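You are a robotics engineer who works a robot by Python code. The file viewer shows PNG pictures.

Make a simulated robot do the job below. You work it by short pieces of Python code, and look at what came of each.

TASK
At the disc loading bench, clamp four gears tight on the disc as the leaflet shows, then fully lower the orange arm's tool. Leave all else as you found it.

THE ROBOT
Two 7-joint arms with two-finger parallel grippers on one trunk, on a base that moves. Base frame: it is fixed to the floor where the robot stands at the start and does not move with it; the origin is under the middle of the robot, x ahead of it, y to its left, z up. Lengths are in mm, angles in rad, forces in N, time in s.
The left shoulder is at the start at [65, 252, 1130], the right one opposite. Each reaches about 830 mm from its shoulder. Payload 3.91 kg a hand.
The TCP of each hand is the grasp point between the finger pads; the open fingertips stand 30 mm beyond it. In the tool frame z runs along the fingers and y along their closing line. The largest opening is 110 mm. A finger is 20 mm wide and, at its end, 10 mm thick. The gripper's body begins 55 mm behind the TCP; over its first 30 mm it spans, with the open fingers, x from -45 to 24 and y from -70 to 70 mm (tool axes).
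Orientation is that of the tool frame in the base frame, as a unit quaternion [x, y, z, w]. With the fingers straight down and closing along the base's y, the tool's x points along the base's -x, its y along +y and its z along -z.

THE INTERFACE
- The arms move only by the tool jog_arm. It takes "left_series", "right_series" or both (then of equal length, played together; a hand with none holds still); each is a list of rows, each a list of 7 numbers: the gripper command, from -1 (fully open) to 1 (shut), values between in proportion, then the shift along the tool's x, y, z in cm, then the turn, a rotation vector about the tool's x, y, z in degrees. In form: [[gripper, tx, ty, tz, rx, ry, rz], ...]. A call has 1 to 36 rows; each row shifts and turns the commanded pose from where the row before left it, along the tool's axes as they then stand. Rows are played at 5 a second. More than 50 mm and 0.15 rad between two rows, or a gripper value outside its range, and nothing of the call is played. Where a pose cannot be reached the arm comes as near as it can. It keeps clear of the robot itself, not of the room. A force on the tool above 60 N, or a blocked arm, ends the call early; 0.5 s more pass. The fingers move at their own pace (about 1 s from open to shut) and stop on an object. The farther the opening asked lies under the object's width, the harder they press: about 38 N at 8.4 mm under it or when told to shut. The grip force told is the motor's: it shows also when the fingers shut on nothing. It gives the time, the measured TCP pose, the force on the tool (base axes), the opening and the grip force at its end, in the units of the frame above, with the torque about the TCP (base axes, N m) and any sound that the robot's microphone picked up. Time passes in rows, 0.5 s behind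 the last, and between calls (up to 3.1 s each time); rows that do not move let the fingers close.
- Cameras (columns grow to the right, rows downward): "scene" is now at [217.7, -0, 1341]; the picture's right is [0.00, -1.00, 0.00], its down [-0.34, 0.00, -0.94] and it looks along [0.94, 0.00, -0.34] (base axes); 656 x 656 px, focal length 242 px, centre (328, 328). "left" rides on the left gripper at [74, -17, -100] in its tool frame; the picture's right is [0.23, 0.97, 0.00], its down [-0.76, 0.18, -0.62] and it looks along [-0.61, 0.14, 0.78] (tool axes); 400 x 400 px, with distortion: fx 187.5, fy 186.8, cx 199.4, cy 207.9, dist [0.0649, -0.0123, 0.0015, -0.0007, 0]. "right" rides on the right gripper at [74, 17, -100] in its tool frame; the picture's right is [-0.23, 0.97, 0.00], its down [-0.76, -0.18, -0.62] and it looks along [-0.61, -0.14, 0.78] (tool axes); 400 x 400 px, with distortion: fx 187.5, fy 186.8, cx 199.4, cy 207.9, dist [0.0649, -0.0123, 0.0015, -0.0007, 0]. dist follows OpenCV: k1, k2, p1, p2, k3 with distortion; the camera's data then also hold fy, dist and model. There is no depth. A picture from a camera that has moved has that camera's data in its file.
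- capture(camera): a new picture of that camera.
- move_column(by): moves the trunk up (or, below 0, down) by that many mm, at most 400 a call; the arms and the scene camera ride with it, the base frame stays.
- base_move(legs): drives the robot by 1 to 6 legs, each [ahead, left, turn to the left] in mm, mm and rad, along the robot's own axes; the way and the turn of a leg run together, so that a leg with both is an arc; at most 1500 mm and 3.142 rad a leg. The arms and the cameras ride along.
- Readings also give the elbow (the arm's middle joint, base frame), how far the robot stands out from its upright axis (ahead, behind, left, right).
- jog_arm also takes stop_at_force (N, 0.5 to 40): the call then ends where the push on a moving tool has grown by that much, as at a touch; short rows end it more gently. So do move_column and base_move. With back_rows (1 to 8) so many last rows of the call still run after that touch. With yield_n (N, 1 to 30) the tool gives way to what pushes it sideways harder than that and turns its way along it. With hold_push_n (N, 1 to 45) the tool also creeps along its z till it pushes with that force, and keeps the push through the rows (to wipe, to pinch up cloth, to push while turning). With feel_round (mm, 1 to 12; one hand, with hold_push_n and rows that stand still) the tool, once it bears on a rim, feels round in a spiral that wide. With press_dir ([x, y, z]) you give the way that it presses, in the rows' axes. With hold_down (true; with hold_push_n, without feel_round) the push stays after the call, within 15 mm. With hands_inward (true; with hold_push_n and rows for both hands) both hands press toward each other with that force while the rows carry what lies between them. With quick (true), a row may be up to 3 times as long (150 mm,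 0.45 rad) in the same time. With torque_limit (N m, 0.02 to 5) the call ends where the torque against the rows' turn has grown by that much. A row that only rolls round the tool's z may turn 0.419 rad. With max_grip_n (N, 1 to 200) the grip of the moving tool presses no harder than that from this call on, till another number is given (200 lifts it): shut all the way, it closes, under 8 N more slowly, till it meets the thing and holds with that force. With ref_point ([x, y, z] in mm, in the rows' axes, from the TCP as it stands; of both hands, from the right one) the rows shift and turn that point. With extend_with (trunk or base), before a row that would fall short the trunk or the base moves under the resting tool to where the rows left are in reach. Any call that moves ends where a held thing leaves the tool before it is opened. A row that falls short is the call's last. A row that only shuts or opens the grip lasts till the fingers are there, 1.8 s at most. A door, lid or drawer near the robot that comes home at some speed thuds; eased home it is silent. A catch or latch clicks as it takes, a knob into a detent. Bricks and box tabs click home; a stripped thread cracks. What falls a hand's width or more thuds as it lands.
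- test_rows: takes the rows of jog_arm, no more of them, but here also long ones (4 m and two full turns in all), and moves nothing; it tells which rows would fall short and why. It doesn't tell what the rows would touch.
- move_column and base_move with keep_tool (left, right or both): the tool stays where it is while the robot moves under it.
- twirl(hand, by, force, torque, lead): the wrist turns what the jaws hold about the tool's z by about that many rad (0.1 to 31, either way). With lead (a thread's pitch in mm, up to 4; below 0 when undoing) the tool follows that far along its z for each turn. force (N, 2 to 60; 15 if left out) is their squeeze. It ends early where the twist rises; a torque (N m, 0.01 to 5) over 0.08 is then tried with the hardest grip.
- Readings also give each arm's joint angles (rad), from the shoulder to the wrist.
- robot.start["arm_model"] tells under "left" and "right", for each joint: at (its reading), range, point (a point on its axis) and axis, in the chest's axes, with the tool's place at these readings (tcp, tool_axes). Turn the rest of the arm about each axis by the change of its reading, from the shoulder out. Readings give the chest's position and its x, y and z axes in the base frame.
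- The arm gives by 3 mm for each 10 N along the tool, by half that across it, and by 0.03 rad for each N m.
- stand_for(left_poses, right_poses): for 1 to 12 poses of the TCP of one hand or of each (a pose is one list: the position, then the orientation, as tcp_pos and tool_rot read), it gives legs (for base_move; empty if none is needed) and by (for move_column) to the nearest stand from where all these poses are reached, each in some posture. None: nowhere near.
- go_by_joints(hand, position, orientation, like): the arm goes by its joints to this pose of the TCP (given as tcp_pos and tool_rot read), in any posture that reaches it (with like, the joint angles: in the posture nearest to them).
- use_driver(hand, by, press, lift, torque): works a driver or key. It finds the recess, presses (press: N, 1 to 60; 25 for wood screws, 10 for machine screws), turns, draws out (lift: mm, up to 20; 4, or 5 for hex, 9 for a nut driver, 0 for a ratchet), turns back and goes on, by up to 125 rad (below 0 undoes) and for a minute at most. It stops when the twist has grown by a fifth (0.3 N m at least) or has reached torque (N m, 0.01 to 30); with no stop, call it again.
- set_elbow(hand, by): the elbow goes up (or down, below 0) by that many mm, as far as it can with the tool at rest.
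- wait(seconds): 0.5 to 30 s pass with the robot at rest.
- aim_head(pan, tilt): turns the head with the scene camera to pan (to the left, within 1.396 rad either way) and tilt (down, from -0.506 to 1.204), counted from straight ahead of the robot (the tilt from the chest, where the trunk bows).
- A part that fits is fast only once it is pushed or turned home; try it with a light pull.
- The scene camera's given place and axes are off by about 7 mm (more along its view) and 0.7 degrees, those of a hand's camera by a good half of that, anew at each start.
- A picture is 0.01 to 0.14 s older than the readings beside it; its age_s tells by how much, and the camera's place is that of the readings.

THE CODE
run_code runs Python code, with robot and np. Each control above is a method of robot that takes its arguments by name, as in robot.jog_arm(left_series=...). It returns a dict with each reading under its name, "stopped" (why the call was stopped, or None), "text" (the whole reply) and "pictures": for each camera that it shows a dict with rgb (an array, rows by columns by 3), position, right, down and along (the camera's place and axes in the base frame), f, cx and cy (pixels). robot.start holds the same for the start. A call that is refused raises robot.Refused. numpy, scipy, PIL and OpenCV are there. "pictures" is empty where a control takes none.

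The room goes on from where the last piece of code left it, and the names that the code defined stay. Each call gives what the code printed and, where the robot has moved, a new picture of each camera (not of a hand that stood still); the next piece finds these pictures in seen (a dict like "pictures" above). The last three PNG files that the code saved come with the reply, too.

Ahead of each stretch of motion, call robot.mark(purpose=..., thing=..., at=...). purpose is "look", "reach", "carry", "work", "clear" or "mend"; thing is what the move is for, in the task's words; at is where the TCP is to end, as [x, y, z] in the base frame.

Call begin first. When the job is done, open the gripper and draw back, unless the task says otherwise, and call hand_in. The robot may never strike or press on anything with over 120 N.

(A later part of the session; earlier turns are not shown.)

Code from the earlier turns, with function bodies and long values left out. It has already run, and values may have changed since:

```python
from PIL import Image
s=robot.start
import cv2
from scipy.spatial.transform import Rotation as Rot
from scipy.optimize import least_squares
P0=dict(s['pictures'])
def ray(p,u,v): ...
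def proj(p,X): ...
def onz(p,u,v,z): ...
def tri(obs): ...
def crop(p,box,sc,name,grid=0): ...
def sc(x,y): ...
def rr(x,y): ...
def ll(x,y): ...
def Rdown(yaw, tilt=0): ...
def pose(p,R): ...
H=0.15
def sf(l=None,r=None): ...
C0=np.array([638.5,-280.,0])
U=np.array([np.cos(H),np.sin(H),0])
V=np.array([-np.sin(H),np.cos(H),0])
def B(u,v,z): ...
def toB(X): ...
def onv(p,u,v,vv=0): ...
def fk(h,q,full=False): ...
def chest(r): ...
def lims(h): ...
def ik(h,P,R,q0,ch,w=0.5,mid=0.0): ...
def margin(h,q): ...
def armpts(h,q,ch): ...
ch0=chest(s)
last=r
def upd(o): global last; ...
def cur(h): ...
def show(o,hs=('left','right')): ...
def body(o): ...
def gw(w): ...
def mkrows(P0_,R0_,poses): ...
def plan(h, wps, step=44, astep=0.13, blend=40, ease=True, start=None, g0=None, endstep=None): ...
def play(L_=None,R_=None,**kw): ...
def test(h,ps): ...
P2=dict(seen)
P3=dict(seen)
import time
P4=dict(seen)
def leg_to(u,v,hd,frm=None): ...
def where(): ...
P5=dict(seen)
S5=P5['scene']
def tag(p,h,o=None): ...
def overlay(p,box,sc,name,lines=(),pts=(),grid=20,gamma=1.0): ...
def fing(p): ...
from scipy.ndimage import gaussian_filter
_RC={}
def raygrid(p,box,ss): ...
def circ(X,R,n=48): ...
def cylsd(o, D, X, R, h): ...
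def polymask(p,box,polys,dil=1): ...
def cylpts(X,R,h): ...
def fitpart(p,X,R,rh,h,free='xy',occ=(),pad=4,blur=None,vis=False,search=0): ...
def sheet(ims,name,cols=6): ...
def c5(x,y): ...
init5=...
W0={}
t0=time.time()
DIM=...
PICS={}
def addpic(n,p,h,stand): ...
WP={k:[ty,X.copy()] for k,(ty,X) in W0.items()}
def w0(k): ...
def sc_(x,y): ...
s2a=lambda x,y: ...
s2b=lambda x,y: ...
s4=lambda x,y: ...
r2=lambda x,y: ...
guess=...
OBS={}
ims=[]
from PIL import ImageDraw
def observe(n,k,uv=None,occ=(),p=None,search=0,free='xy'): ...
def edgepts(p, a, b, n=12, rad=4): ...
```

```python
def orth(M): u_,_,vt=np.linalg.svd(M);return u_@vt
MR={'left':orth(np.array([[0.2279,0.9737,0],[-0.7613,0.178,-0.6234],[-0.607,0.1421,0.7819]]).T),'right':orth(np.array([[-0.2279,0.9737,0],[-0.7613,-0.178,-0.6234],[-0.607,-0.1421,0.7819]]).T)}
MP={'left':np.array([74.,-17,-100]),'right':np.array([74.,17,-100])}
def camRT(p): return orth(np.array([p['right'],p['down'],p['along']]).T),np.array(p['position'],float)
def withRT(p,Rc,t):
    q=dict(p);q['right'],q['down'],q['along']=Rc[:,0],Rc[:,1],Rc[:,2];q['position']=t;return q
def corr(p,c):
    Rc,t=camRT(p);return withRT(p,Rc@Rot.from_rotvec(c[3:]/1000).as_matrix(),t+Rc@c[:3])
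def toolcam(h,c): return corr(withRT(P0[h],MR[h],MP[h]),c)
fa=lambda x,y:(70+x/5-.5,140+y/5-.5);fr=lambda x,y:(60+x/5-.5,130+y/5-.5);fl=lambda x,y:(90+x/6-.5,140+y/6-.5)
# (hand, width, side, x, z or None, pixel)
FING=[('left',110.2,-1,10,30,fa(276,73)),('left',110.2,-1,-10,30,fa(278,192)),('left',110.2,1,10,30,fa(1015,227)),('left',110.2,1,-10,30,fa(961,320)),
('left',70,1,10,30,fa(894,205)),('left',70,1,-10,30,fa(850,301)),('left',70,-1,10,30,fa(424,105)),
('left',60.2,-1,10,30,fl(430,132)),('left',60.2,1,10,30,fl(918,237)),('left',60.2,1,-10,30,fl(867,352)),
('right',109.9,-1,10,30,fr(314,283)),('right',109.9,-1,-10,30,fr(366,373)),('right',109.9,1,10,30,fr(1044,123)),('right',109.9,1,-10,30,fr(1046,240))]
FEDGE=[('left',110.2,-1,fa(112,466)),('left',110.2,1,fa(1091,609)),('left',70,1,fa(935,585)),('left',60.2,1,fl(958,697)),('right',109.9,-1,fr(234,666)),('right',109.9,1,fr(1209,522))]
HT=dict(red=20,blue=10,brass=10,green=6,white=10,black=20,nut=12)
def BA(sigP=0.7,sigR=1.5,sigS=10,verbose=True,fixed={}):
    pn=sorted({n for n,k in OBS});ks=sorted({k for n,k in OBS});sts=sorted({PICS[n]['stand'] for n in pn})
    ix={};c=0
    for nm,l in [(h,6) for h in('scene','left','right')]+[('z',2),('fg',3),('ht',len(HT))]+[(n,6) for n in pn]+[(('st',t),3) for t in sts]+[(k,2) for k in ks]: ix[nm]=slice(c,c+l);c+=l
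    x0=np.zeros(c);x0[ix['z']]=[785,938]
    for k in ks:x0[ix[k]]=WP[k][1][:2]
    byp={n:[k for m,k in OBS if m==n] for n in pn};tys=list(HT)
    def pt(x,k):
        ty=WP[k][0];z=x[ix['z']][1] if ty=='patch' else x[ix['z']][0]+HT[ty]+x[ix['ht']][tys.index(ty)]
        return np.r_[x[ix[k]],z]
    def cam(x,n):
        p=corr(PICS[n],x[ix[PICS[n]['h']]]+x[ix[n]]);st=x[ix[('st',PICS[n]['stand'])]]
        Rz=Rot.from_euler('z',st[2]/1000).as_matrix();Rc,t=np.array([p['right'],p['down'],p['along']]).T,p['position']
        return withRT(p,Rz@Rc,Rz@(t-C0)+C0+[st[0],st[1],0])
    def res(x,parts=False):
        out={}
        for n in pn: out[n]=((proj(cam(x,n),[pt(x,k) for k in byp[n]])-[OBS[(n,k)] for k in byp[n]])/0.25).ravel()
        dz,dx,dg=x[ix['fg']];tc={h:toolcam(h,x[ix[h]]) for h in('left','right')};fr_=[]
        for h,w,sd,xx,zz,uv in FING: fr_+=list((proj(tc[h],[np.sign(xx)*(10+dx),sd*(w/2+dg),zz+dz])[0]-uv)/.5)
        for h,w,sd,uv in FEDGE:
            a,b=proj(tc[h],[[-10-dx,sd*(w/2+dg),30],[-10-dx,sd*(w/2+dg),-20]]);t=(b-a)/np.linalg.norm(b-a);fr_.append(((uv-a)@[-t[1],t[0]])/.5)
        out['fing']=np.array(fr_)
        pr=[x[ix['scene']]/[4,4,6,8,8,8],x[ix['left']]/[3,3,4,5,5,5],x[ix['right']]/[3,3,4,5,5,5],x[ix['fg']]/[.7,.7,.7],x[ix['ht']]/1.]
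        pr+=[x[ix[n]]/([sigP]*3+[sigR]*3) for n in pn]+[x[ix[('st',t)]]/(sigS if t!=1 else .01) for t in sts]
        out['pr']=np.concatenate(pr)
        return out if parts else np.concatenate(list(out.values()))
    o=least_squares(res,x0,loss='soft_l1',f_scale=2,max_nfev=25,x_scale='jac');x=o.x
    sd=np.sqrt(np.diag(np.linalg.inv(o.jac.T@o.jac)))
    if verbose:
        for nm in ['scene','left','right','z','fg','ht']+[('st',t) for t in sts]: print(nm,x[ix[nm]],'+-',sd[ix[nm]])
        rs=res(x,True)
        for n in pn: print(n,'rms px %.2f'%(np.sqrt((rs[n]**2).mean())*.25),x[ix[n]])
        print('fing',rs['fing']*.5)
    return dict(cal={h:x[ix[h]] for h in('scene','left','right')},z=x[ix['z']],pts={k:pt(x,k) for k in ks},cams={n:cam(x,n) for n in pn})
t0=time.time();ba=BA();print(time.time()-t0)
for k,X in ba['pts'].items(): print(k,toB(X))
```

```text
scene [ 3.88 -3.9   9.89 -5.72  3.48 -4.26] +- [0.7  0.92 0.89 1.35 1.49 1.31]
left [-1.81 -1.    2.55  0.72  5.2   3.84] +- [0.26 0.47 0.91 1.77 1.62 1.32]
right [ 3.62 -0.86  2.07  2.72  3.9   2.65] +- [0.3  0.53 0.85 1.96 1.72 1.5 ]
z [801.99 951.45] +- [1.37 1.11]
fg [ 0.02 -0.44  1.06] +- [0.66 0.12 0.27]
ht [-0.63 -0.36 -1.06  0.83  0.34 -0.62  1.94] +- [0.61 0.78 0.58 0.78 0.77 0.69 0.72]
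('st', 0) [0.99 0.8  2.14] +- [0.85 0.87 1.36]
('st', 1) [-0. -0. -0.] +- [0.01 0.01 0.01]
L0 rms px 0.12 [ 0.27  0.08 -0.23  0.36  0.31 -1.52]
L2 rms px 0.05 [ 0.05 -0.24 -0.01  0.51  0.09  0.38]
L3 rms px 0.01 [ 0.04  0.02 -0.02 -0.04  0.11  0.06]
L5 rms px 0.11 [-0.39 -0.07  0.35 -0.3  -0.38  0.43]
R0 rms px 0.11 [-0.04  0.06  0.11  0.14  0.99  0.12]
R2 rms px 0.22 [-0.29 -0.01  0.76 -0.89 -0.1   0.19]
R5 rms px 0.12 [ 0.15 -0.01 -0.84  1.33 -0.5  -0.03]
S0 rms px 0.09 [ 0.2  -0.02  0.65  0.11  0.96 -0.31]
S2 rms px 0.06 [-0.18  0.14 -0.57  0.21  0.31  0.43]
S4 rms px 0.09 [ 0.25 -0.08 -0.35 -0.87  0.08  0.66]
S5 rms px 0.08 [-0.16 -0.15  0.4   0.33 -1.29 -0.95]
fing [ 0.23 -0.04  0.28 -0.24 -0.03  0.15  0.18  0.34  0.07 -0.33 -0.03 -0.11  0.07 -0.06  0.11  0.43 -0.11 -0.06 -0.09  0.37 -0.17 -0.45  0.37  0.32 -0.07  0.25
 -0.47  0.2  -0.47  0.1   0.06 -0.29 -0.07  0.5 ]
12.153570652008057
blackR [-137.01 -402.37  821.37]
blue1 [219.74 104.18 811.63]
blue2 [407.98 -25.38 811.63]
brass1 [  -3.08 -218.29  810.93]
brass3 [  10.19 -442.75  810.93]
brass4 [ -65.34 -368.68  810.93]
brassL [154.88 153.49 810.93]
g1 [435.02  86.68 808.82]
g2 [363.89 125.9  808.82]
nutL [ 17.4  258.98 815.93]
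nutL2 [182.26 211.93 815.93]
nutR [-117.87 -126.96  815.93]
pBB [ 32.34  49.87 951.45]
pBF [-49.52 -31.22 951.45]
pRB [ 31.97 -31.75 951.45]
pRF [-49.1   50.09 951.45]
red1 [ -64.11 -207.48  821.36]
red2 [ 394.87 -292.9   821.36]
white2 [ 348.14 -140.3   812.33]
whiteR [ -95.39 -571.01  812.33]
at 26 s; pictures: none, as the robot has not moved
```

```python
CAL=ba['cal'];ZT,ZD=ba['z']
for k,X in ba['pts'].items(): WP[k][1]=X.copy()
cS5,cS2,cS4,cS0=[ba['cams'][n] for n in('S5','S2','S4','S0')];cR5=ba['cams']['R5'];cL5=ba['cams']['L5']
def T(name,*o): X,e=tri(o);print(name,toB(X),np.abs(e).max());return X
a5=lambda x,y:(390+x/5.5-.5,230+y/5.5-.5);b0=lambda x,y:(450+x/8-.5,325+y/8-.5);o0=lambda x,y:(340+x/5-.5,220+y/5-.5);r5=lambda x,y:(85+x/6.5-.5,110+y/6.5-.5)
T('leaf TL',(cS5,*a5(176,49)),(cS0,*b0(94,119)),(cS4,*s4(541,219)))
T('leaf BL',(cS5,*a5(76,836)),(cR5,*r5(1254,77)))
T('leaf BR',(cS5,*a5(1119,851)),(cR5,*r5(95,341)),(cS0,*b0(1253,862)))
T('leaf TR',(cS0,*b0(1064,62)),(cS2,*s2b(594,90)),(cS5,*a5(1470,63)))
T('foot',(cS5,*c5(999,300)),(cS0,*sc_(476,179)))
T('stud BB',(cS5,*c5(583,405)),(cS2,*s2a(657,450)),(cS4,*s4(496,551)))
T('stud RB',(cS5,*c5(856,409)),(cS2,*s2a(864,391)),(cS4,*s4(648,458)))
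T('stud RF',(cS5,*c5(560,663)),(cS2,*s2a(789,571)),(cS4,*s4(629,596)))
T('hinge bolt L',(cS5,*c5(636,70)),(cS2,*s2a(529,196)),(cS0,*o0(346,722)))
T('grind',(cS5,337.5,162),(cS0,*o0(474,414)),(cS4,*s4(176,74)))
T('handle bot',(cS5,338,97),(cS0,*o0(392,283)),(cS2,330.5,48))
T('teal screw L',(cS5,*c5(626,382)),(cS2,*s2a(461,652)),(cS4,*s4(449,725)))
for uv in((200,269),(400,271.5),(100,550),(600,557),(656,408),(612,357)): print(uv,toB(onz(cS5,*uv,ZT)))
print('corner',toB(onz(cS4,*s4(1374,326),ZT)),toB(onz(cS2,*s2b(1122,934),ZT)))
ims=[]
for k,n in(('red1','S5'),('red1','R5'),('blue1','S5'),('brass4','S5'),('brass4','R5'),('g2','S5'),('blackR','S5'),('whiteR','R5'),('nutR','S5'),('nutL','L5')):
    ty,X=WP[k];f=fitpart(ba['cams'][n],X,*DIM[ty],'xyRrh' if ty!='nut' else 'xyRr',vis=True);print(k,n,np.round([f['R'],f['r'],f['h']],1))
crop(cS5,(280,0,400,300),4,'a.png',20)
```

```text
leaf TL [ 220.42 -150.62 1066.47] 0.4
leaf BL [  71.91 -150.64  808.1 ] 0.4
leaf BR [  69.36 -567.15  808.12] 0.2
leaf TR [ 223.12 -577.55 1064.3 ] 0.9
foot [ 262.43 -150.34  805.52] 0.0
stud BB [  34.58   49.37 1001.32] 0.8
stud RB [  33.09  -32.73 1001.96] 0.7
stud RF [ -49.21   50.05 1002.22] 0.5
hinge bolt L [ 160.37   37.5  1031.9 ] 0.4
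grind [ 139.86    7.76 1203.47] 0.7
handle bot [ 230.83    6.69 1249.86] 0.7
teal screw L [199.8   50.75 809.25] 0.3
(200, 269) [491.16 449.28 801.99]
(400, 271.5) [ 486.02 -222.64  801.99]
(100, 550) [-204.86  351.48  801.99]
(600, 557) [-208.05 -385.36  801.99]
(656, 408) [  19.42 -668.37  801.99]
(612, 357) [ 146.97 -673.98  801.99]
corner [-208.96 -663.36  801.99] [-211.02 -661.81  801.99]
red1 S5 [17.9  5.4 20.6]
red1 R5 [17.6  5.7 34.9]
blue1 S5 [18.   4.9  9.4]
brass4 S5 [ 8.4  5.7 10.6]
brass4 R5 [ 8.6  5.8 10.7]
g2 S5 [17.1  5.   6.2]
blackR S5 [27.  9. 21.]
whiteR R5 [24.6  9.1 27.6]
nutR S5 [14.7  5.5 12. ]
nutL L5 [15.2  4.8 12. ]
at 26 s; pictures: a.png
```

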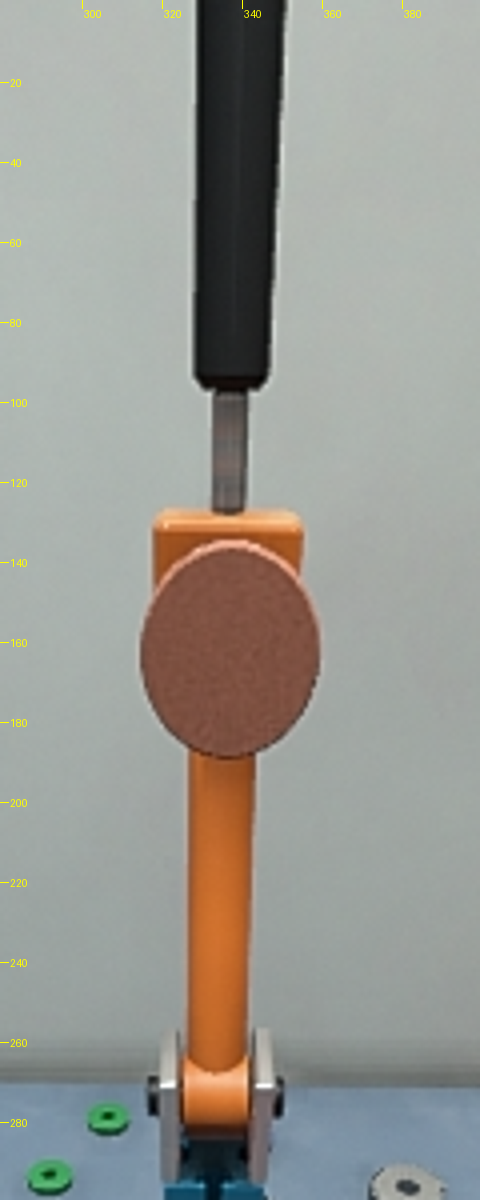

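```python
DIM.update(red=(17.7,5.5,20),blue=(17.7,5.5,10),brass=(8.5,5.6,10),green=(17.5,5.5,6),white=(27,9,10),black=(27,9,20),nut=(15,5.2,12),patch=(23,0,0))
DC=np.mean([WP[k][1] for k in('pBB','pBF','pRB','pRF')],0);dcB=toB(DC);print(dcB)
def toBm(X): d=np.atleast_2d(X)-C0;return np.stack([d@U,d@V,d[:,2]],-1)
def sdbox(Q,lo,hi):
    d=np.maximum(np.array(lo)-Q,Q-np.array(hi));return np.linalg.norm(np.maximum(d,0),axis=1)+np.minimum(d.max(1),0)
def sdcap(Q,a,b,r):
    a=np.array(a,float);e=np.array(b)-a;t=np.clip((Q-a)@e/(e@e),0,1);return np.linalg.norm(Q-a-t[:,None]*e,axis=1)-r
def sdcyl(Q,c,R,z0,z1):
    d=np.stack([np.linalg.norm(Q[:,:2]-c[:2],axis=1)-R,np.maximum(z0-Q[:,2],Q[:,2]-z1)],-1);return np.linalg.norm(np.maximum(d,0),axis=1)+np.minimum(d.max(1),0)
def sdleaf(Q):
    e=np.array([221-70,1066-806.]);L_=np.linalg.norm(e);e/=L_;d=Q[:,[0,2]]-[70,806]
    return sdbox(np.stack([d@e,Q[:,1],d@[e[1],-e[0]]],-1),(0,-578,-2),(L_,-150,4))
OBST=dict(wall=lambda Q:sdbox(Q,(490,-680,780),(540,800,2200)),post=lambda Q:sdbox(Q,(450,-680,780),(500,-620,2200)),leaf=sdleaf,
 column=lambda Q:np.minimum(sdbox(Q,(136,-16,800),(184,32,1000)),sdbox(Q,(132,-22,985),(188,38,1060))),
 orange=lambda Q:np.minimum.reduce([sdcap(Q,(160,8,1032),(218,8,1185),14),sdbox(Q,(190,-20,1155),(270,36,1225)),sdcap(Q,(160,8,1200),(220,8,1188),33),sdcap(Q,(225,8,1220),(250,8,1350),14)]),
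 disc=lambda Q:np.minimum(sdcyl(Q,dcB,93,802,951),sdcyl(Q,dcB,75,802,1003)))
def armspheres(h,q,ch,w=60):
    P,Rt,pts,ax=fk(h,q,True);cp,cR=ch;pts=pts@cR.T+cp;P=cR@P+cp;Rt=cR@Rt
    sh,el,wr=pts[1],pts[3],pts[5];S_=[]
    for t in np.linspace(0,1,6): S_.append((*(sh+(el-sh)*t),58,0))
    for t,r_ in((.2,48),(.4,52),(.55,60),(.72,65),(.85,55),(1,52)): S_.append((*(wr*t+el*(1-t)),r_,1))
    for z in(-150,-120): S_.append((*(P+Rt@[0,0,z]),46,2))
    for x in(-35,14):
        for y in(-62,-30,0,30,62):
            for z in(-62,-100): S_.append((*(P+Rt@[x,y,z]),12,2))
    S_.append((*(P+Rt@(MP[h]+[6,0,-8])),24,2))
    for sg in(1,-1):
        for z in(22,0,-25): S_.append((*(P+Rt@[0,sg*(w/2+7),z]),11,3))
    return np.array(S_)
def clear(h,q,ch,w=60,skip=()):
    S_=armspheres(h,q,ch,w);Q=toBm(S_[:,:3]);out={}
    for n,f in OBST.items():
        if n in skip: continue
        d=f(Q)-S_[:,3];i=np.argmin(d);out[n]=(round(float(d[i])),['up','fore','hand','fing'][int(S_[i,4])])
    return {k:v for k,v in out.items() if v[0]<70}
QN=np.array([2.0,.8,-1.5,1.6,1.6,-1.5,.9])
def RB(yaw,tilt=0): return Rdown(H+yaw,tilt)
def qpred(h,P,R,ch=None,q0=None):
    return ik(h,P,R,QN if q0 is None else q0,ch or chest(last),0.01,1.0)
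def rep(h,P,R,ch=None,w=60,q0=None):
    ch=ch or chest(last);q,e=qpred(h,P,R,ch,q0);print(h,toB(P),'err %.1f'%e,q,'marg %.2f'%margin(h,q),'elbow',toB(armpts(h,q,ch)[3]),clear(h,q,ch,w));return q
for h in('left','right'):
    rep(h,*cur(h));print('   real',last[h+'_joint angles'])
for yw in(0,-.4,-.8,-1.2): rep('left',WP['blue1'][1]*[1,1,0]+[0,0,835],RB(yw))
for yw in(0,.5): rep('right',WP['red1'][1]*[1,1,0]+[0,0,835],RB(yw))
for k in('pBB','pBF'):
    for z in(985,1060): rep('left',WP[k][1]*[1,1,0]+[0,0,z],RB(-.6))
for k in('pRB','pRF'):
    for z in(985,1060): rep('right',WP[k][1]*[1,1,0]+[0,0,z],RB(.6))
```

```text
[ -8.58   9.24 951.45]
left [ -29.51  249.71 1120.1 ] err 0.0 [ 2.48  0.95 -1.45  2.16  2.05 -1.81  0.79] marg 0.20 elbow [-137.77  525.71 1224.54] {}
   real [2.576, 0.953, -1.56, 2.162, 2.073, -1.759, 0.757]
right [   2.04 -308.37 1139.8 ] err 0.0 [ 2.51  1.14 -1.48  2.    1.98 -1.95  0.95] marg 0.06 elbow [-184.36 -520.87 1206.72] {}
   real [2.522, 1.14, -1.491, 1.998, 1.981, -1.943, 0.944]
left [219.74 104.18 835.  ] err 0.0 [ 1.86  0.19 -1.57  1.01  1.44 -1.44  0.83] marg 0.57 elbow [  -7.86  307.96 1068.67] {'column': (12, 'hand'), 'orange': (46, 'fore'), 'disc': (51, 'hand')}
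left [219.74 104.18 835.  ] err 0.0 [ 1.86  0.19 -1.57  1.02  1.44 -1.44  0.43] marg 0.57 elbow [  -7.85  307.98 1068.69] {'column': (8, 'hand'), 'orange': (46, 'fore'), 'disc': (68, 'hand')}
left [219.74 104.18 835.  ] err 0.0 [ 1.86  0.19 -1.57  1.02  1.44 -1.44  0.03] marg 0.57 elbow [  -7.86  308.01 1068.7 ] {'column': (4, 'hand'), 'orange': (46, 'fore')}
left [219.74 104.18 835.  ] err 0.0 [ 1.86  0.19 -1.57  1.02  1.44 -1.44 -0.37] marg 0.57 elbow [  -7.86  308.03 1068.7 ] {'column': (5, 'hand'), 'orange': (46, 'fore')}
right [ -64.11 -207.48  835.  ] err 0.0 [ 1.74  1.03 -1.64  2.4   1.21 -1.46  1.39] marg 0.12 elbow [-146.69 -501.78 1068.08] {'disc': (51, 'hand')}
right [ -64.11 -207.48  835.  ] err 0.0 [ 1.74  1.03 -1.64  2.4   1.21 -1.46  0.89] marg 0.12 elbow [-146.45 -501.77 1068.76] {'disc': (50, 'hand')}
left [ 32.34  49.87 985.  ] err 0.0 [ 2.23  0.34 -1.64  1.86  1.74 -1.51  0.91] marg 0.49 elbow [ -15.57  354.45 1188.  ] {'column': (44, 'hand'), 'orange': (52, 'fore'), 'disc': (-51, 'fing')}
left [  32.34   49.87 1060.  ] err 0.0 [ 2.37  0.33 -1.57  1.8   1.89 -1.6   0.87] marg 0.41 elbow [ -25.96  352.34 1231.3 ] {'orange': (56, 'hand'), 'disc': (24, 'fing')}
left [-49.52 -31.22 985.  ] err 0.0 [ 2.25  0.09 -1.61  1.91  1.75 -1.48  1.21] marg 0.49 elbow [  -6.82  273.65 1196.72] {'disc': (-51, 'fing')}
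left [ -49.52  -31.22 1060.  ] err 0.0 [ 2.38  0.1  -1.51  1.85  1.92 -1.57  1.16] marg 0.44 elbow [ -19.19  275.78 1241.5 ] {'disc': (24, 'fing')}
right [ 31.97 -31.75 985.  ] err 0.0 [ 2.24  0.41 -1.64  1.91  1.73 -1.52  0.9 ] marg 0.49 elbow [ -20.7  -335.7  1186.92] {'column': (43, 'hand'), 'orange': (51, 'fore'), 'disc': (-51, 'fing')}
right [  31.97  -31.75 1060.  ] err 0.0 [ 2.37  0.4  -1.57  1.85  1.89 -1.61  0.86] marg 0.40 elbow [ -30.75 -333.33 1229.7 ] {'orange': (55, 'hand'), 'disc': (24, 'fing')}
right [-49.1   50.09 985.  ] err 0.0 [ 2.25  0.16 -1.62  1.98  1.75 -1.48  1.21] marg 0.53 elbow [  -6.57 -254.88 1197.17] {'disc': (-51, 'fing')}
right [ -49.1    50.09 1060.  ] err 0.0 [ 2.38  0.17 -1.51  1.92  1.92 -1.57  1.16] marg 0.44 elbow [ -18.85 -257.   1240.98] {'disc': (24, 'fing')}
at 26 s; pictures: none, as the robot has not moved
```

```python
def xy(k,z): return np.r_[WP[k][1][:2],z]
for yw in(.3,.15,-1.5,-1.7): rep('left',xy('blue1',835),RB(yw),w=52)
def chest_at(u,v,hd,dz=0):
    Rz=Rot.from_euler('z',H+hd).as_matrix();return B(u,v,0)+Rz@(ch0[0]+[0,0,dz]),Rz@ch0[1]
WP['black2']=['black',onz(cS2,*s2a(495,486),ZT+20)];print(toB(WP['black2'][1]),toB(onz(cS0,*o0(290,881),ZT+20)))
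for st in((-300,100,0),(-330,120,-.4),(-350,150,-.55)):
    print(st);ch=chest_at(*st)
    for k in('blue2','black2','g1','g2'):
        for yw,tl in((-.6,0),(-.6,.25),(-1.2,.25)): rep('left',xy(k,835),RB(yw,tl),ch)
```

```text
left [219.74 104.18 835.  ] err 0.0 [ 1.86  0.19 -1.57  1.01  1.43 -1.44  1.13] marg 0.57 elbow [  -7.87  307.95 1068.6 ] {'column': (8, 'hand'), 'orange': (46, 'fore'), 'disc': (49, 'hand')}
left [219.74 104.18 835.  ] err 0.0 [ 1.86  0.19 -1.57  1.01  1.43 -1.44  0.98] marg 0.57 elbow [  -7.86  307.96 1068.64] {'column': (19, 'hand'), 'orange': (46, 'fore'), 'disc': (49, 'hand')}
left [219.74 104.18 835.  ] err 0.0 [ 1.86  0.19 -1.57  1.02  1.44 -1.44 -0.67] marg 0.57 elbow [  -7.86  308.05 1068.71] {'column': (21, 'hand'), 'orange': (46, 'fore')}
left [219.74 104.18 835.  ] err 0.0 [ 1.86  0.19 -1.57  1.02  1.44 -1.44 -0.87] marg 0.57 elbow [  -7.86  308.06 1068.72] {'column': (21, 'fore'), 'orange': (46, 'fore')}
[307.37 -18.29 821.99] [307.26 -18.7  821.99]
(-300, 100, 0)
left [407.98 -25.38 835.  ] err 81.2 [ 1.86 -0.4  -1.57  0.25  1.43 -1.16  0.06] marg 0.00 elbow [  55.33  194.28 1076.23] {'column': (2, 'fore'), 'orange': (22, 'fore')}
left [407.98 -25.38 835.  ] err 49.3 [ 1.84 -0.4  -1.57  0.24  1.41 -1.    0.06] marg 0.00 elbow [  54.17  194.28 1070.33] {'wall': (61, 'hand'), 'column': (2, 'fore'), 'orange': (25, 'fore')}
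left [407.98 -25.38 835.  ] err 56.5 [ 1.83 -0.4  -1.36  0.19  1.38 -1.05 -0.64] marg 0.00 elbow [  55.44  196.06 1071.8 ] {'wall': (55, 'hand'), 'column': (16, 'fore'), 'orange': (39, 'fore')}
left [307.37 -18.29 835.  ] err 18.3 [ 1.85 -0.4  -1.57  0.39  1.42 -1.37  0.2 ] marg 0.00 elbow [  54.7   194.28 1072.95] {'column': (-27, 'fore'), 'orange': (-7, 'fore')}
left [307.37 -18.29 835.  ] err 0.0 [ 1.79 -0.24 -1.48  0.73  1.2  -1.25  0.39] marg 0.16 elbow [  72.49  244.17 1053.28] {'column': (-21, 'fore'), 'orange': (5, 'fore')}
left [307.37 -18.29 835.  ] err 0.0 [ 1.8  -0.25 -1.44  0.62  1.36 -1.25 -0.35] marg 0.15 elbow [  71.58  240.34 1055.17] {'column': (-2, 'fore'), 'orange': (23, 'fore')}
left [435.02  86.68 835.  ] err 62.5 [ 1.87 -0.28 -1.5   0.19  1.4  -1.22 -0.12] marg 0.12 elbow [  72.42  230.37 1077.31] {'wall': (35, 'hand')}
left [435.02  86.68 835.  ] err 30.8 [ 1.83 -0.27 -1.21  0.19  1.14 -1.09 -0.15] marg 0.13 elbow [  73.32  235.23 1071.86] {'wall': (21, 'hand')}
left [435.02  86.68 835.  ] err 41.3 [ 1.83 -0.24 -1.21  0.19  1.3  -1.13 -0.82] marg 0.15 elbow [  77.05  245.27 1072.48] {'wall': (17, 'hand')}
left [363.89 125.9  835.  ] err 3.8 [ 1.86 -0.26 -1.47  0.19  1.39 -1.41 -0.14] marg 0.14 elbow [  74.32  236.02 1075.69] {'wall': (54, 'hand')}
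left [363.89 125.9  835.  ] err 0.0 [ 1.79  0.08 -1.42  0.88  1.24 -1.26  0.2 ] marg 0.48 elbow [  89.52  349.8  1047.91] {'wall': (64, 'hand')}
left [363.89 125.9  835.  ] err 0.0 [ 1.79  0.05 -1.37  0.73  1.39 -1.28 -0.55] marg 0.45 elbow [  89.78  337.78 1050.15] {'wall': (50, 'hand')}
(-330, 120, -0.4)
left [407.98 -25.38 835.  ] err 31.6 [ 1.88 -0.05 -1.48  0.19  1.43 -1.32  0.05] marg 0.15 elbow [ 110.59  155.28 1076.94] {'wall': (32, 'hand'), 'column': (8, 'fore'), 'orange': (27, 'fore')}
left [407.98 -25.38 835.  ] err 0.0 [ 1.81  0.02 -1.22  0.35  1.14 -1.22  0.12] marg 0.32 elbow [ 121.08  179.61 1062.78] {'wall': (20, 'hand'), 'column': (22, 'fore'), 'orange': (41, 'fore')}
left [407.98 -25.38 835.  ] err 5.9 [ 1.84 -0.02 -1.15  0.19  1.26 -1.22 -0.64] marg 0.15 elbow [ 117.32  168.49 1072.4 ] {'wall': (11, 'hand'), 'column': (28, 'fore'), 'orange': (49, 'fore')}
left [307.37 -18.29 835.  ] err 0.0 [ 1.86  0.22 -1.54  0.93  1.43 -1.45  0.51] marg 0.56 elbow [ 145.54  241.05 1067.7 ] {'column': (11, 'fore'), 'orange': (25, 'fore')}
left [307.37 -18.29 835.  ] err 0.0 [ 1.79  0.37 -1.47  1.25  1.18 -1.3   0.7 ] marg 0.71 elbow [ 151.07  292.01 1049.77] {'column': (4, 'hand'), 'orange': (29, 'fore')}
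left [307.37 -18.29 835.  ] err 0.0 [ 1.76  0.39 -1.41  1.2   1.31 -1.27 -0.01] marg 0.74 elbow [ 150.2   299.46 1043.65] {'column': (25, 'fore'), 'orange': (49, 'fore')}
left [435.02  86.68 835.  ] err 12.9 [ 1.88  0.11 -1.45  0.19  1.43 -1.38 -0.12] marg 0.15 elbow [ 135.3   205.29 1076.26] {'wall': (-10, 'hand')}
left [435.02  86.68 835.  ] err 0.0 [ 1.76  0.39 -1.27  0.76  1.22 -1.26  0.15] marg 0.73 elbow [ 151.44  298.94 1048.56] {'wall': (-7, 'hand')}
left [435.02  86.68 835.  ] err 0.0 [ 1.77  0.33 -1.2   0.57  1.34 -1.29 -0.62] marg 0.54 elbow [ 150.24  280.56 1052.18] {'wall': (-22, 'hand')}
left [363.89 125.9  835.  ] err 0.0 [ 1.84  0.55 -1.52  1.07  1.45 -1.43  0.32] marg 0.57 elbow [ 156.55  349.95 1070.64] {'wall': (50, 'hand')}
left [363.89 125.9  835.  ] err 0.0 [ 1.73  0.7  -1.39  1.35  1.23 -1.27  0.46] marg 0.74 elbow [ 144.26  400.71 1049.65] {'wall': (64, 'hand')}
left [363.89 125.9  835.  ] err 0.0 [ 1.71  0.69 -1.34  1.26  1.39 -1.26 -0.27] marg 0.74 elbow [ 143.56  400.36 1046.65] {'wall': (50, 'hand')}
(-350, 150, -0.55)
left [407.98 -25.38 835.  ] err 27.5 [ 1.88  0.08 -1.46  0.19  1.43 -1.33  0.06] marg 0.15 elbow [ 117.53  155.84 1076.83] {'wall': (28, 'hand'), 'column': (11, 'fore'), 'orange': (30, 'fore')}
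left [407.98 -25.38 835.  ] err 0.0 [ 1.79  0.22 -1.21  0.5   1.14 -1.24  0.21] marg 0.46 elbow [ 136.36  200.51 1055.69] {'wall': (20, 'hand'), 'column': (33, 'fore'), 'orange': (53, 'fore')}
left [407.98 -25.38 835.  ] err 1.5 [ 1.86  0.13 -1.39  0.19  1.53 -1.2  -0.62] marg 0.16 elbow [ 124.86  169.75 1072.32] {'wall': (7, 'hand'), 'column': (31, 'fore'), 'orange': (52, 'fore')}
left [307.37 -18.29 835.  ] err 0.0 [ 1.85  0.38 -1.53  0.97  1.44 -1.44  0.55] marg 0.57 elbow [ 155.25  246.7  1068.71] {'column': (14, 'fore'), 'orange': (28, 'fore')}
left [307.37 -18.29 835.  ] err 0.0 [ 1.77  0.52 -1.45  1.28  1.18 -1.3   0.74] marg 0.71 elbow [ 160.47  295.55 1051.29] {'column': (4, 'hand'), 'orange': (30, 'fore')}
left [307.37 -18.29 835.  ] err 0.0 [ 1.74  0.54 -1.38  1.23  1.31 -1.26  0.03] marg 0.74 elbow [ 159.62  303.97 1044.8 ] {'column': (28, 'fore'), 'orange': (52, 'fore')}
left [435.02  86.68 835.  ] err 7.9 [ 1.87  0.25 -1.42  0.19  1.43 -1.39 -0.11] marg 0.15 elbow [ 143.03  206.05 1076.  ] {'wall': (-14, 'hand')}
left [435.02  86.68 835.  ] err 0.0 [ 1.74  0.56 -1.26  0.83  1.23 -1.26  0.2 ] marg 0.75 elbow [ 161.18  311.07 1048.88] {'wall': (-7, 'hand')}
left [435.02  86.68 835.  ] err 0.0 [ 1.75  0.52 -1.2   0.68  1.37 -1.29 -0.55] marg 0.64 elbow [ 160.51  297.89 1050.45] {'wall': (-22, 'hand')}
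left [363.89 125.9  835.  ] err 0.0 [ 1.82  0.71 -1.5   1.12  1.45 -1.43  0.36] marg 0.58 elbow [ 165.57  357.7  1071.99] {'wall': (50, 'hand')}
left [363.89 125.9  835.  ] err 0.0 [ 1.7   0.85 -1.35  1.39  1.23 -1.26  0.5 ] marg 0.75 elbow [ 153.65  406.86 1052.97] {'wall': (64, 'hand')}
left [363.89 125.9  835.  ] err 0.0 [ 1.68  0.85 -1.3   1.3   1.4  -1.25 -0.23] marg 0.76 elbow [ 152.61  407.67 1049.62] {'wall': (50, 'hand')}
at 26 s; pictures: none, as the robot has not moved
```

```python
def pathcheck(h,pl,ch=None,skip=(),q0=None,every=2):
    ch=ch or chest(last);q=np.array(last[h+'_joint angles']) if q0 is None else q0;worst={};em=0;mm=9
    for P,R,g in pl[::-1][::every][::-1]:
        q,e=ik(h,P,R,q,ch,0.01,1.0);em=max(em,e);mm=min(mm,margin(h,q))
        for k,v in clear(h,q,ch,55*(1-g),skip).items():
            if k not in worst or v[0]<worst[k][0]: worst[k]=(v[0],v[1],tuple(int(x) for x in toB(P)))
    print(h,'rows',len(pl),'ikerr %.1f marg %.2f'%(em,mm),worst);return worst
YL,YR=-1.45,0.5
pl=plan('left',[(B(190,150,980),RB(YL),gw(56)),(xy('blue1',900),),(xy('blue1',872),)],blend=50)
pr=plan('right',[(B(-64,-215,960),RB(YR),gw(56)),(xy('red1',880),)],blend=50)
pathcheck('left',pl);pathcheck('right',pr);print(test('left',pl),test('right',pr))
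```

```text
left rows 13 ikerr 0.0 marg 0.22 {'column': (13, 'hand', (218, 105, 898)), 'orange': (38, 'fore', (218, 105, 898))}
right rows 10 ikerr 0.0 marg 0.06 {'disc': (50, 'hand', (-64, -207, 880))}
every row is in reach every row is in reach
at 26 s; pictures: scene
```

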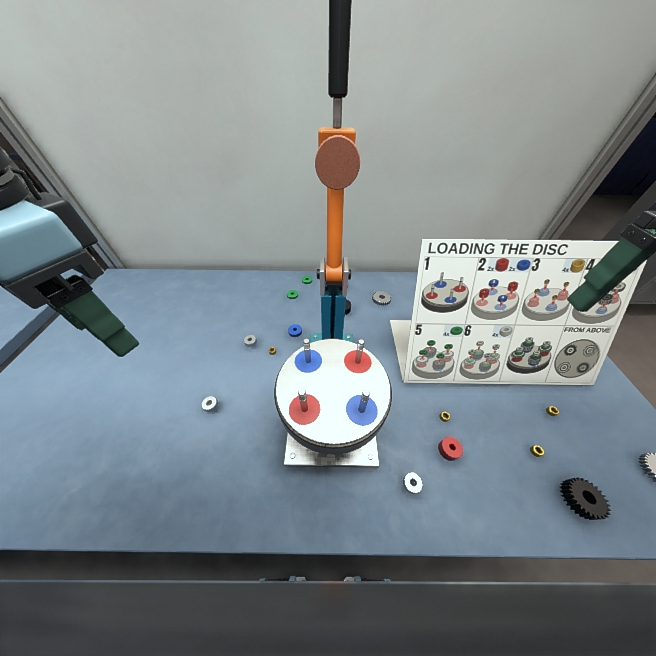

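```python
YL=-1.6
pl=plan('left',[(B(195,165,980),RB(YL),gw(56)),(B(220,122,900),),(B(220,112,868),)],blend=50)
pathcheck('left',pl)
fl_=lambda X:[float(x) for x in X]
robot.mark(purpose='reach',thing='near blue spacer (left hand) and near red spacer (right hand)',at=fl_(xy('blue1',835)))
o=play(pl,pr);show(o)
```

```text
left rows 14 ikerr 0.0 marg 0.25 {'column': (29, 'fore', (220, 111, 868)), 'orange': (48, 'fore', (220, 111, 868))}
t 29.4 stopped None
left [ 837.7 -135.3  866.8] B [218.59 113.31 866.8 ] yaw/tilt/roll [-1.45 -0.01  0.  ] F [-0.3, -0.2, 0.1] M [-0.03, -0.01, -0.01] w 56.2 g 0.0
   q [1.981, 0.227, -1.696, 1.073, 1.576, -1.421, -0.749] elbowB [  -7.63  318.92 1102.4 ]
right [ 604.9 -495.1  880.3] B [ -65.37 -207.66  880.3 ] yaw/tilt/roll [ 0.64 -0.    0.  ] F [-0.7, -0.2, -1.2] M [0.01, 0.03, 0.02] w 55.9 g 0.0
   q [2.012, 1.037, -1.777, 2.442, 1.375, -1.433, 0.929] elbowB [-139.53 -503.   1117.7 ]
  >> left joints allow a turn about the tool's z of: [2.094, -3.665]
  >> right joints allow a turn about the tool's z of: [2.094, -3.84]
at 29 s; pictures: scene, right, left
```

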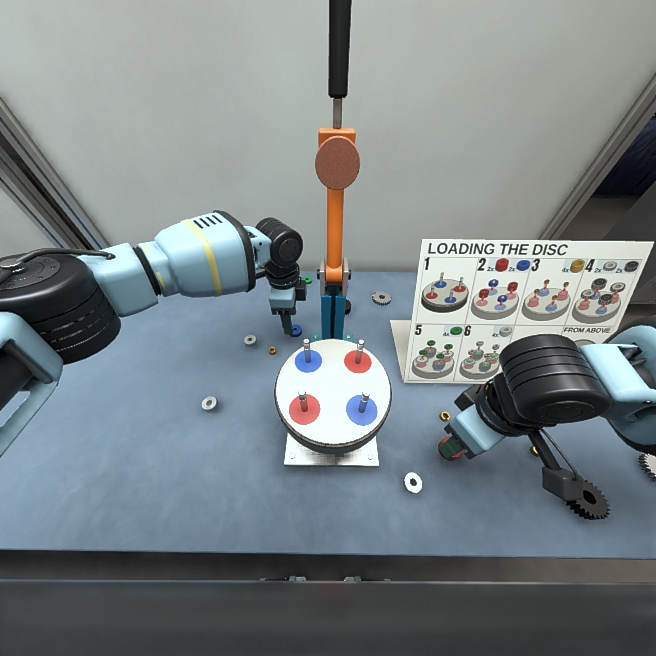

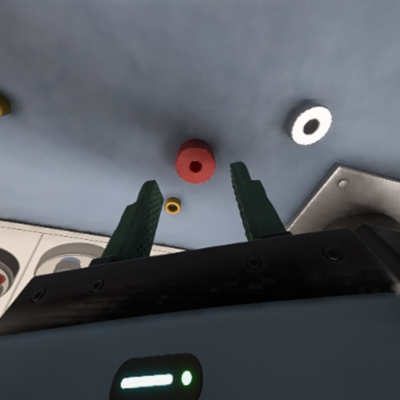

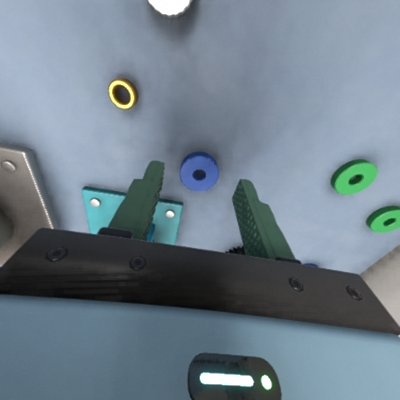

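```python
def ptool(p,h):
    Rc,t=camRT(p);Rt=Rc@MR[h].T;return t-Rt@MP[h],Rot.from_matrix(Rt)
def cc(p,h): return corr(p,CAL[h])
STAND=1
def add(n,p,h,ks,occ=(),free='xy'):
    addpic(n,p,h,STAND);q=cc(p,h);ims=[]
    for k in ks:
        f=observe(n,k,p=q,occ=occ,free=free);ims.append(f['im']);print(n,k,'moved',f['X']-WP[k][1],np.round([f['R'],f['r'],f['h'],f['rms']],2))
    return ims
P6=dict(seen)
for h in('left','right'):
    P,R=ptool(P6[h],h);print(h,P-cur(h)[0],(R*cur(h)[1].inv()).as_rotvec()*1000)
ims=add('R6',P6['right'],'right',['red1','brass1','nutR'],free='xyRrh')+add('L6',P6['left'],'left',['blue1','brassL','g2'],free='xyRr')
sheet([i.resize((i.size[0]*2,i.size[1]*2)) for i in ims],'a.png')
def useba(**kw):
    global ba,CAL,ZT,ZD,DC,dcB
    ba=BA(**kw);CAL=ba['cal'];ZT,ZD=ba['z']
    for k,X in ba['pts'].items(): WP[k][1]=X.copy()
useba(sigP=.5,sigR=1.2,sigS=1)
for k in('red1','blue1'): print(k,toB(WP[k][1]))
```

```text
left [-0.03 -0.16  1.53] [-1.58 -0.14 -0.02]
right [1.13 0.16 0.55] [-0.71 -1.03  1.57]
R6 red1 moved [0.86 0.24 0.  ] [18.04  5.67 22.69  7.38]
R6 brass1 moved [ 1.53 -0.24  0.  ] [ 8.76  5.6  10.41 18.67]
R6 nutR moved [-0.38  2.07  0.  ] [14.54  5.91 25.58  8.66]
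L6 blue1 moved [-0.5   1.08  0.  ] [18.11  5.83 10.    6.63]
L6 brassL moved [-0.91  1.12  0.  ] [ 8.3   5.93 10.   16.04]
L6 g2 moved [-1.13  0.97  0.  ] [17.36  5.55  6.    9.94]
scene [ 2.71 -0.33  6.92 -2.26  1.54 -4.37] +- [0.68 0.95 0.92 1.33 1.36 1.14]
left [-1.7  -1.39  3.66  3.89  5.04  3.69] +- [0.24 0.6  0.94 1.65 1.45 1.21]
right [ 3.59 -1.44  2.63  3.69  2.91  1.  ] +- [0.29 0.64 0.9  1.75 1.57 1.33]
z [793.9  947.56] +- [1.36 1.1 ]
fg [ 1.25 -0.43  1.08] +- [0.94 0.12 0.26]
ht [1.91 1.9  1.7  3.3  1.12 0.92 6.2 ] +- [0.75 0.81 0.7  1.05 0.87 0.77 0.8 ]
('st', 0) [-1.01  0.63  0.87] +- [0.65 0.61 0.83]
('st', 1) [ 0. -0. -0.] +- [0.01 0.01 0.01]
L0 rms px 0.24 [ 0.62  0.31 -0.41 -1.03  1.88 -1.68]
L2 rms px 0.22 [ 0.5  -0.16  0.29  0.28  2.94  0.56]
L3 rms px 0.21 [-0.07 -0.49 -0.08  1.41 -0.03 -0.92]
L5 rms px 0.16 [ 0.27 -0.89 -0.03  0.35  0.58  1.34]
L6 rms px 0.38 [ 1.76 -0.68  0.83  0.12  0.43  0.09]
R0 rms px 0.13 [ 0.23 -0.09 -0.31  0.39  0.94  0.23]
R2 rms px 0.29 [-0.35 -0.27  0.32  0.09 -0.05  0.52]
R5 rms px 0.16 [-1.6   0.24 -0.97  0.26 -2.19 -1.08]
R6 rms px 0.17 [-1.36 -3.88  0.8   0.57 -0.9   0.18]
S0 rms px 0.13 [-0.09 -0.28  0.7  -0.55  1.38 -1.36]
S2 rms px 0.10 [ 0.29  0.19  0.71 -2.47  1.41 -0.  ]
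S4 rms px 0.16 [ 2.31 -0.19  0.31 -1.99  3.01  0.59]
S5 rms px 0.18 [ 0.64 -0.34  1.98 -0.88  1.33 -1.76]
fing [ 0.05 -0.03  0.09 -0.17 -0.07  0.25  0.15  0.5   0.01 -0.25 -0.09  0.04 -0.1  -0.04 -0.06  0.45 -0.17  0.02 -0.15  0.51  0.31 -0.55  0.76  0.21  0.07  0.42
 -0.35  0.34 -0.92  0.11  0.02 -0.33  0.15  0.45]
red1 [ -64.91 -209.86  815.81]
blue1 [221.69 104.3  805.8 ]
at 29 s; pictures: a.png
```

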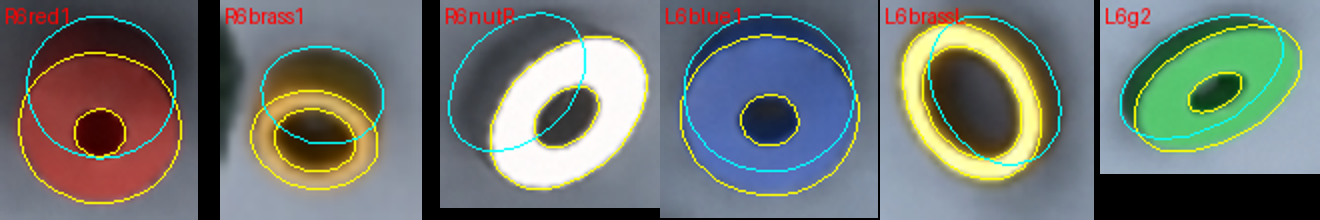

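```python
from scipy.sparse import lil_matrix
def BA(sigP=0.5,sigR=1.2,sigS=1,verbose=True,zobs=None,only=None):
    pn=sorted({n for n,k in OBS});ks=sorted({k for n,k in OBS});sts=sorted({PICS[n]['stand'] for n in pn})
    ix={};c=0
    for nm,l in [(h,6) for h in('scene','left','right')]+[('z',2),('fg',3),('ht',len(HT))]+[(n,6) for n in pn]+[(('st',t),3) for t in sts]+[(k,2) for k in ks]: ix[nm]=slice(c,c+l);c+=l
    x=np.zeros(c);x[ix['z']]=[801,951]
    for h in CAL: x[ix[h]]=CAL[h]
    for k in ks:x[ix[k]]=WP[k][1][:2]
    byp={n:[k for m,k in OBS if m==n] for n in pn};tys=list(HT);RT={n:camRT(PICS[n]) for n in pn}
    def pt(x,k):
        ty=WP[k][0];z=x[ix['z']][1] if ty=='patch' else x[ix['z']][0]+HT[ty]+x[ix['ht']][tys.index(ty)]
        return np.r_[x[ix[k]],z]
    def cam(x,n):
        c_=x[ix[PICS[n]['h']]]+x[ix[n]];Rc,t=RT[n];t=t+Rc@c_[:3];Rc=Rc@cv2.Rodrigues(c_[3:]/1000)[0];st=x[ix[('st',PICS[n]['stand'])]]
        Rz=cv2.Rodrigues(np.array([0,0,st[2]/1000]))[0]
        return withRT(PICS[n],Rz@Rc,Rz@(t-C0)+C0+[st[0],st[1],0])
    def rpic(x,n): return ((proj(cam(x,n),[pt(x,k) for k in byp[n]])-[OBS[(n,k)] for k in byp[n]])/0.2).ravel()
    def rfing(x):
        dz,dx,dg=x[ix['fg']];tc={h:toolcam(h,x[ix[h]]) for h in('left','right')};fr_=[]
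        for h,w,sd,xx,zz,uv in FING: fr_+=list((proj(tc[h],[np.sign(xx)*(10+dx),sd*(w/2+dg),zz+dz])[0]-uv)/.5)
        for h,w,sd,uv in FEDGE:
            a,b=proj(tc[h],[[-10-dx,sd*(w/2+dg),30],[-10-dx,sd*(w/2+dg),-20]]);t=(b-a)/np.linalg.norm(b-a);fr_.append(((uv-a)@[-t[1],t[0]])/.5)
        return np.array(fr_)
    I_=lambda *nm:np.concatenate([np.arange(c)[ix[a]] for a in nm])
    blocks=[(lambda x,n=n:rpic(x,n),I_(PICS[n]['h'],n,('st',PICS[n]['stand']),'z','ht',*byp[n])) for n in pn]+[(rfing,I_('left','right','fg'))]
    pw=np.zeros(c);mu=np.zeros(c)
    pw[ix['scene']]=1/np.array([4,4,6,8,8,8]);pw[ix['left']]=pw[ix['right']]=1/np.array([3,3,4,5,5,5]);pw[ix['fg']]=1/.7;pw[ix['ht']]=1/.7
    for n in pn: pw[ix[n]]=1/np.array([sigP]*3+[sigR]*3)
    for t in sts: pw[ix[('st',t)]]=1/(sigS if t!=1 else .01)
    if zobs: mu[ix['z']]=zobs[0];pw[ix['z']]=1/np.array(zobs[1])
    for it in range(8):
        A=np.diag(pw**2);g=pw**2*(x-mu)
        for f,idx in blocks:
            r0=f(x);J=np.zeros((len(r0),len(idx)))
            for j,i in enumerate(idx):
                x2=x.copy();x2[i]+=.01;J[:,j]=(f(x2)-r0)/.01
            w=np.ones(len(r0)) if it<2 else 1/np.sqrt(1+(r0/2)**2)
            A[np.ix_(idx,idx)]+=J.T@(J*w[:,None]);g[idx]+=J.T@(w*r0)
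        x=x-np.linalg.solve(A,g)
    sd=np.sqrt(np.diag(np.linalg.inv(A)))
    if verbose:
        for nm in ['scene','left','right','z','fg','ht']+[('st',t) for t in sts]: print(nm,x[ix[nm]],'+-',sd[ix[nm]])
        for n in pn:
            if only is None or n in only: print(n,'rms px %.2f'%(np.sqrt((rpic(x,n)**2).mean())*.2),x[ix[n]])
    return dict(cal={h:x[ix[h]] for h in('scene','left','right')},z=x[ix['z']],pts={k:pt(x,k) for k in ks},cams={n:cam(x,n) for n in pn})
t0=time.time();useba();print(time.time()-t0)
for k in('red1','blue1','pBB','pBF','pRB','pRF'): print(k,toB(WP[k][1]))
```

```text
scene [ 3.85 -3.9  10.19 -5.94  2.2  -5.22] +- [0.5  0.71 0.69 0.97 1.04 0.94]
left [-1.92 -1.05  3.06  1.08  5.89  3.15] +- [0.2  0.43 0.72 1.29 1.12 0.99]
right [ 3.41 -1.14  2.87  2.46  5.49  1.79] +- [0.24 0.47 0.69 1.38 1.21 1.12]
z [802.01 951.27] +- [0.84 0.79]
fg [ 0.13 -0.47  0.89] +- [0.63 0.11 0.21]
ht [-0.77 -0.59 -1.14  0.7   0.18 -0.74  2.36] +- [0.39 0.41 0.34 0.49 0.54 0.47 0.38]
('st', 0) [0.57 0.3  1.06] +- [0.49 0.5  0.68]
('st', 1) [-0. -0. -0.] +- [0.01 0.01 0.01]
L0 rms px 0.14 [ 0.3   0.13 -0.21  0.29  0.58 -1.77]
L2 rms px 0.07 [-0.02 -0.24 -0.06  0.66 -0.17  0.44]
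L3 rms px 0.03 [ 0.    0.1   0.03 -0.28 -0.03  0.19]
L5 rms px 0.10 [-0.32 -0.18  0.08 -0.11 -0.49  0.46]
L6 rms px 0.04 [ 0.16  0.53  0.08 -0.55  0.42  0.11]
R0 rms px 0.11 [ 0.05  0.13  0.02 -0.11  1.03 -0.16]
R2 rms px 0.24 [-0.09  0.17  0.39 -1.25  0.23 -0.03]
R5 rms px 0.14 [ 0.22 -0.03 -0.89  1.64 -0.67  0.52]
R6 rms px 0.13 [ 0.15 -0.59  0.82  0.33  0.17 -0.37]
S0 rms px 0.09 [ 0.2   0.09  0.54  0.08  0.59 -0.08]
S2 rms px 0.07 [-0.08  0.09 -0.46  0.31  0.46  0.  ]
S4 rms px 0.08 [ 0.09 -0.09 -0.26 -0.79 -0.1   0.52]
S5 rms px 0.09 [-0.15 -0.14  0.26  0.26 -0.9  -0.56]
1.2416043281555176
red1 [ -63.86 -207.27  821.24]
blue1 [219.76 104.59 811.41]
pBB [ 32.31  50.17 951.27]
pBF [-49.47 -30.96 951.27]
pRB [ 32.   -31.41 951.27]
pRF [-49.1   50.32 951.27]
at 29 s; pictures: none, as the robot has not moved
```

```python
print(o['pictures'].keys())
POSE={h:ptool(P6[h],h) for h in('left','right')};PIC=dict(P6)
def upd(o):
    global last
    last=dict(last);last.update(o)
    for h in('left','right'):
        if h in o.get('pictures',{}): PIC[h]=o['pictures'][h];POSE[h]=ptool(PIC[h],h)
        elif h+'_tcp_pos' in o:
            P=np.array(o[h+'_tcp_pos'],float);R=Rot.from_quat(o[h+'_tool_rot'])
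            if np.linalg.norm(P-POSE[h][0])>3.5 or (R*POSE[h][1].inv()).magnitude()>.012: POSE[h]=(P,R)
    if 'scene' in o.get('pictures',{}): PIC['scene']=o['pictures']['scene']
    return o
def cur(h): return POSE[h][0].copy(),POSE[h][1]
def snap(h): 
    upd(robot.capture(camera=h));return PIC[h]
def show(o,hs=('left','right')):
    print('t',o.get('t'),'stopped',o.get('stopped'))
    for h in hs:
        P,R=cur(h);e=(R*Rot.from_quat([0,1,0,0]).inv()).as_euler('ZYX')
        print(h,'B',toB(P),'read',toB(last[h+'_tcp_pos']),'ytr %.3f %.3f %.3f'%(e[0]-H,-e[1],e[2]),'F',last[h+'_wrist_force'],'M',last[h+'_moment'],'w',last[h+'_width'],'g',last[h+'_gripper_force'])
        print('   q',last[h+'_joint angles'],'elbowB',toB(last[h+'_elbow']))
    known=('t:','left_','right_','trunk travel','robot x','stands out','chest ','head pan','left joints allow','right joints allow')
    for ln in o['text'].split('\n'):
        if not ln.startswith(known): print('  >>',ln)
def hold(h,g,n=1): P,R=cur(h);return [(P,R,g)]*n
pl=plan('left',[(xy('blue1',848),RB(YL)),(xy('blue1',834.5),)],step=16,blend=8)
pr=plan('right',[(xy('red1',834.5),RB(YR))],step=16)
o=play(pl,pr,stop_at_force=6);show(o)
if not o['stopped']:
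    o=play(hold('left',1),hold('right',1));show(o)
```

```text
dict_keys([])
t 31.8 stopped None
left B [221.07 104.33 833.  ] read [221.07 104.33 833.  ] ytr -1.608 0.003 -0.000 F [0.5, 0.2, 1.0] M [0.0, -0.02, -0.02] w 56.2 g 0.1
   q [1.934, 0.187, -1.733, 1.004, 1.578, -1.353, -0.784] elbowB [  -3.22  303.89 1088.2 ]
right B [ -63.64 -207.62  835.2 ] read [ -63.64 -207.62  835.2 ] ytr 0.502 -0.001 -0.004 F [-0.3, -0.8, -0.2] M [0.0, -0.01, 0.0] w 55.9 g 0.1
   q [1.922, 1.011, -1.85, 2.393, 1.237, -1.363, 0.929] elbowB [-132.16 -501.08 1098.4 ]
t 32.4 stopped None
left B [221.07 104.33 833.  ] read [221.07 104.33 833.  ] ytr -1.608 0.003 -0.000 F [-0.1, -0.1, 0.5] M [-0.04, 0.01, -0.02] w 34.0 g 38.0
   q [1.934, 0.187, -1.733, 1.005, 1.578, -1.353, -0.782] elbowB [  -3.22  303.89 1088.2 ]
right B [ -63.64 -207.62  835.2 ] read [ -63.74 -207.61  835.1 ] ytr 0.502 -0.001 -0.004 F [0.8, -0.4, -0.4] M [0.02, -0.01, 0.03] w 34.7 g 37.7
   q [1.922, 1.011, -1.85, 2.393, 1.236, -1.363, 0.929] elbowB [-132.16 -501.08 1098.4 ]
at 32 s; pictures: scene, right, left
```

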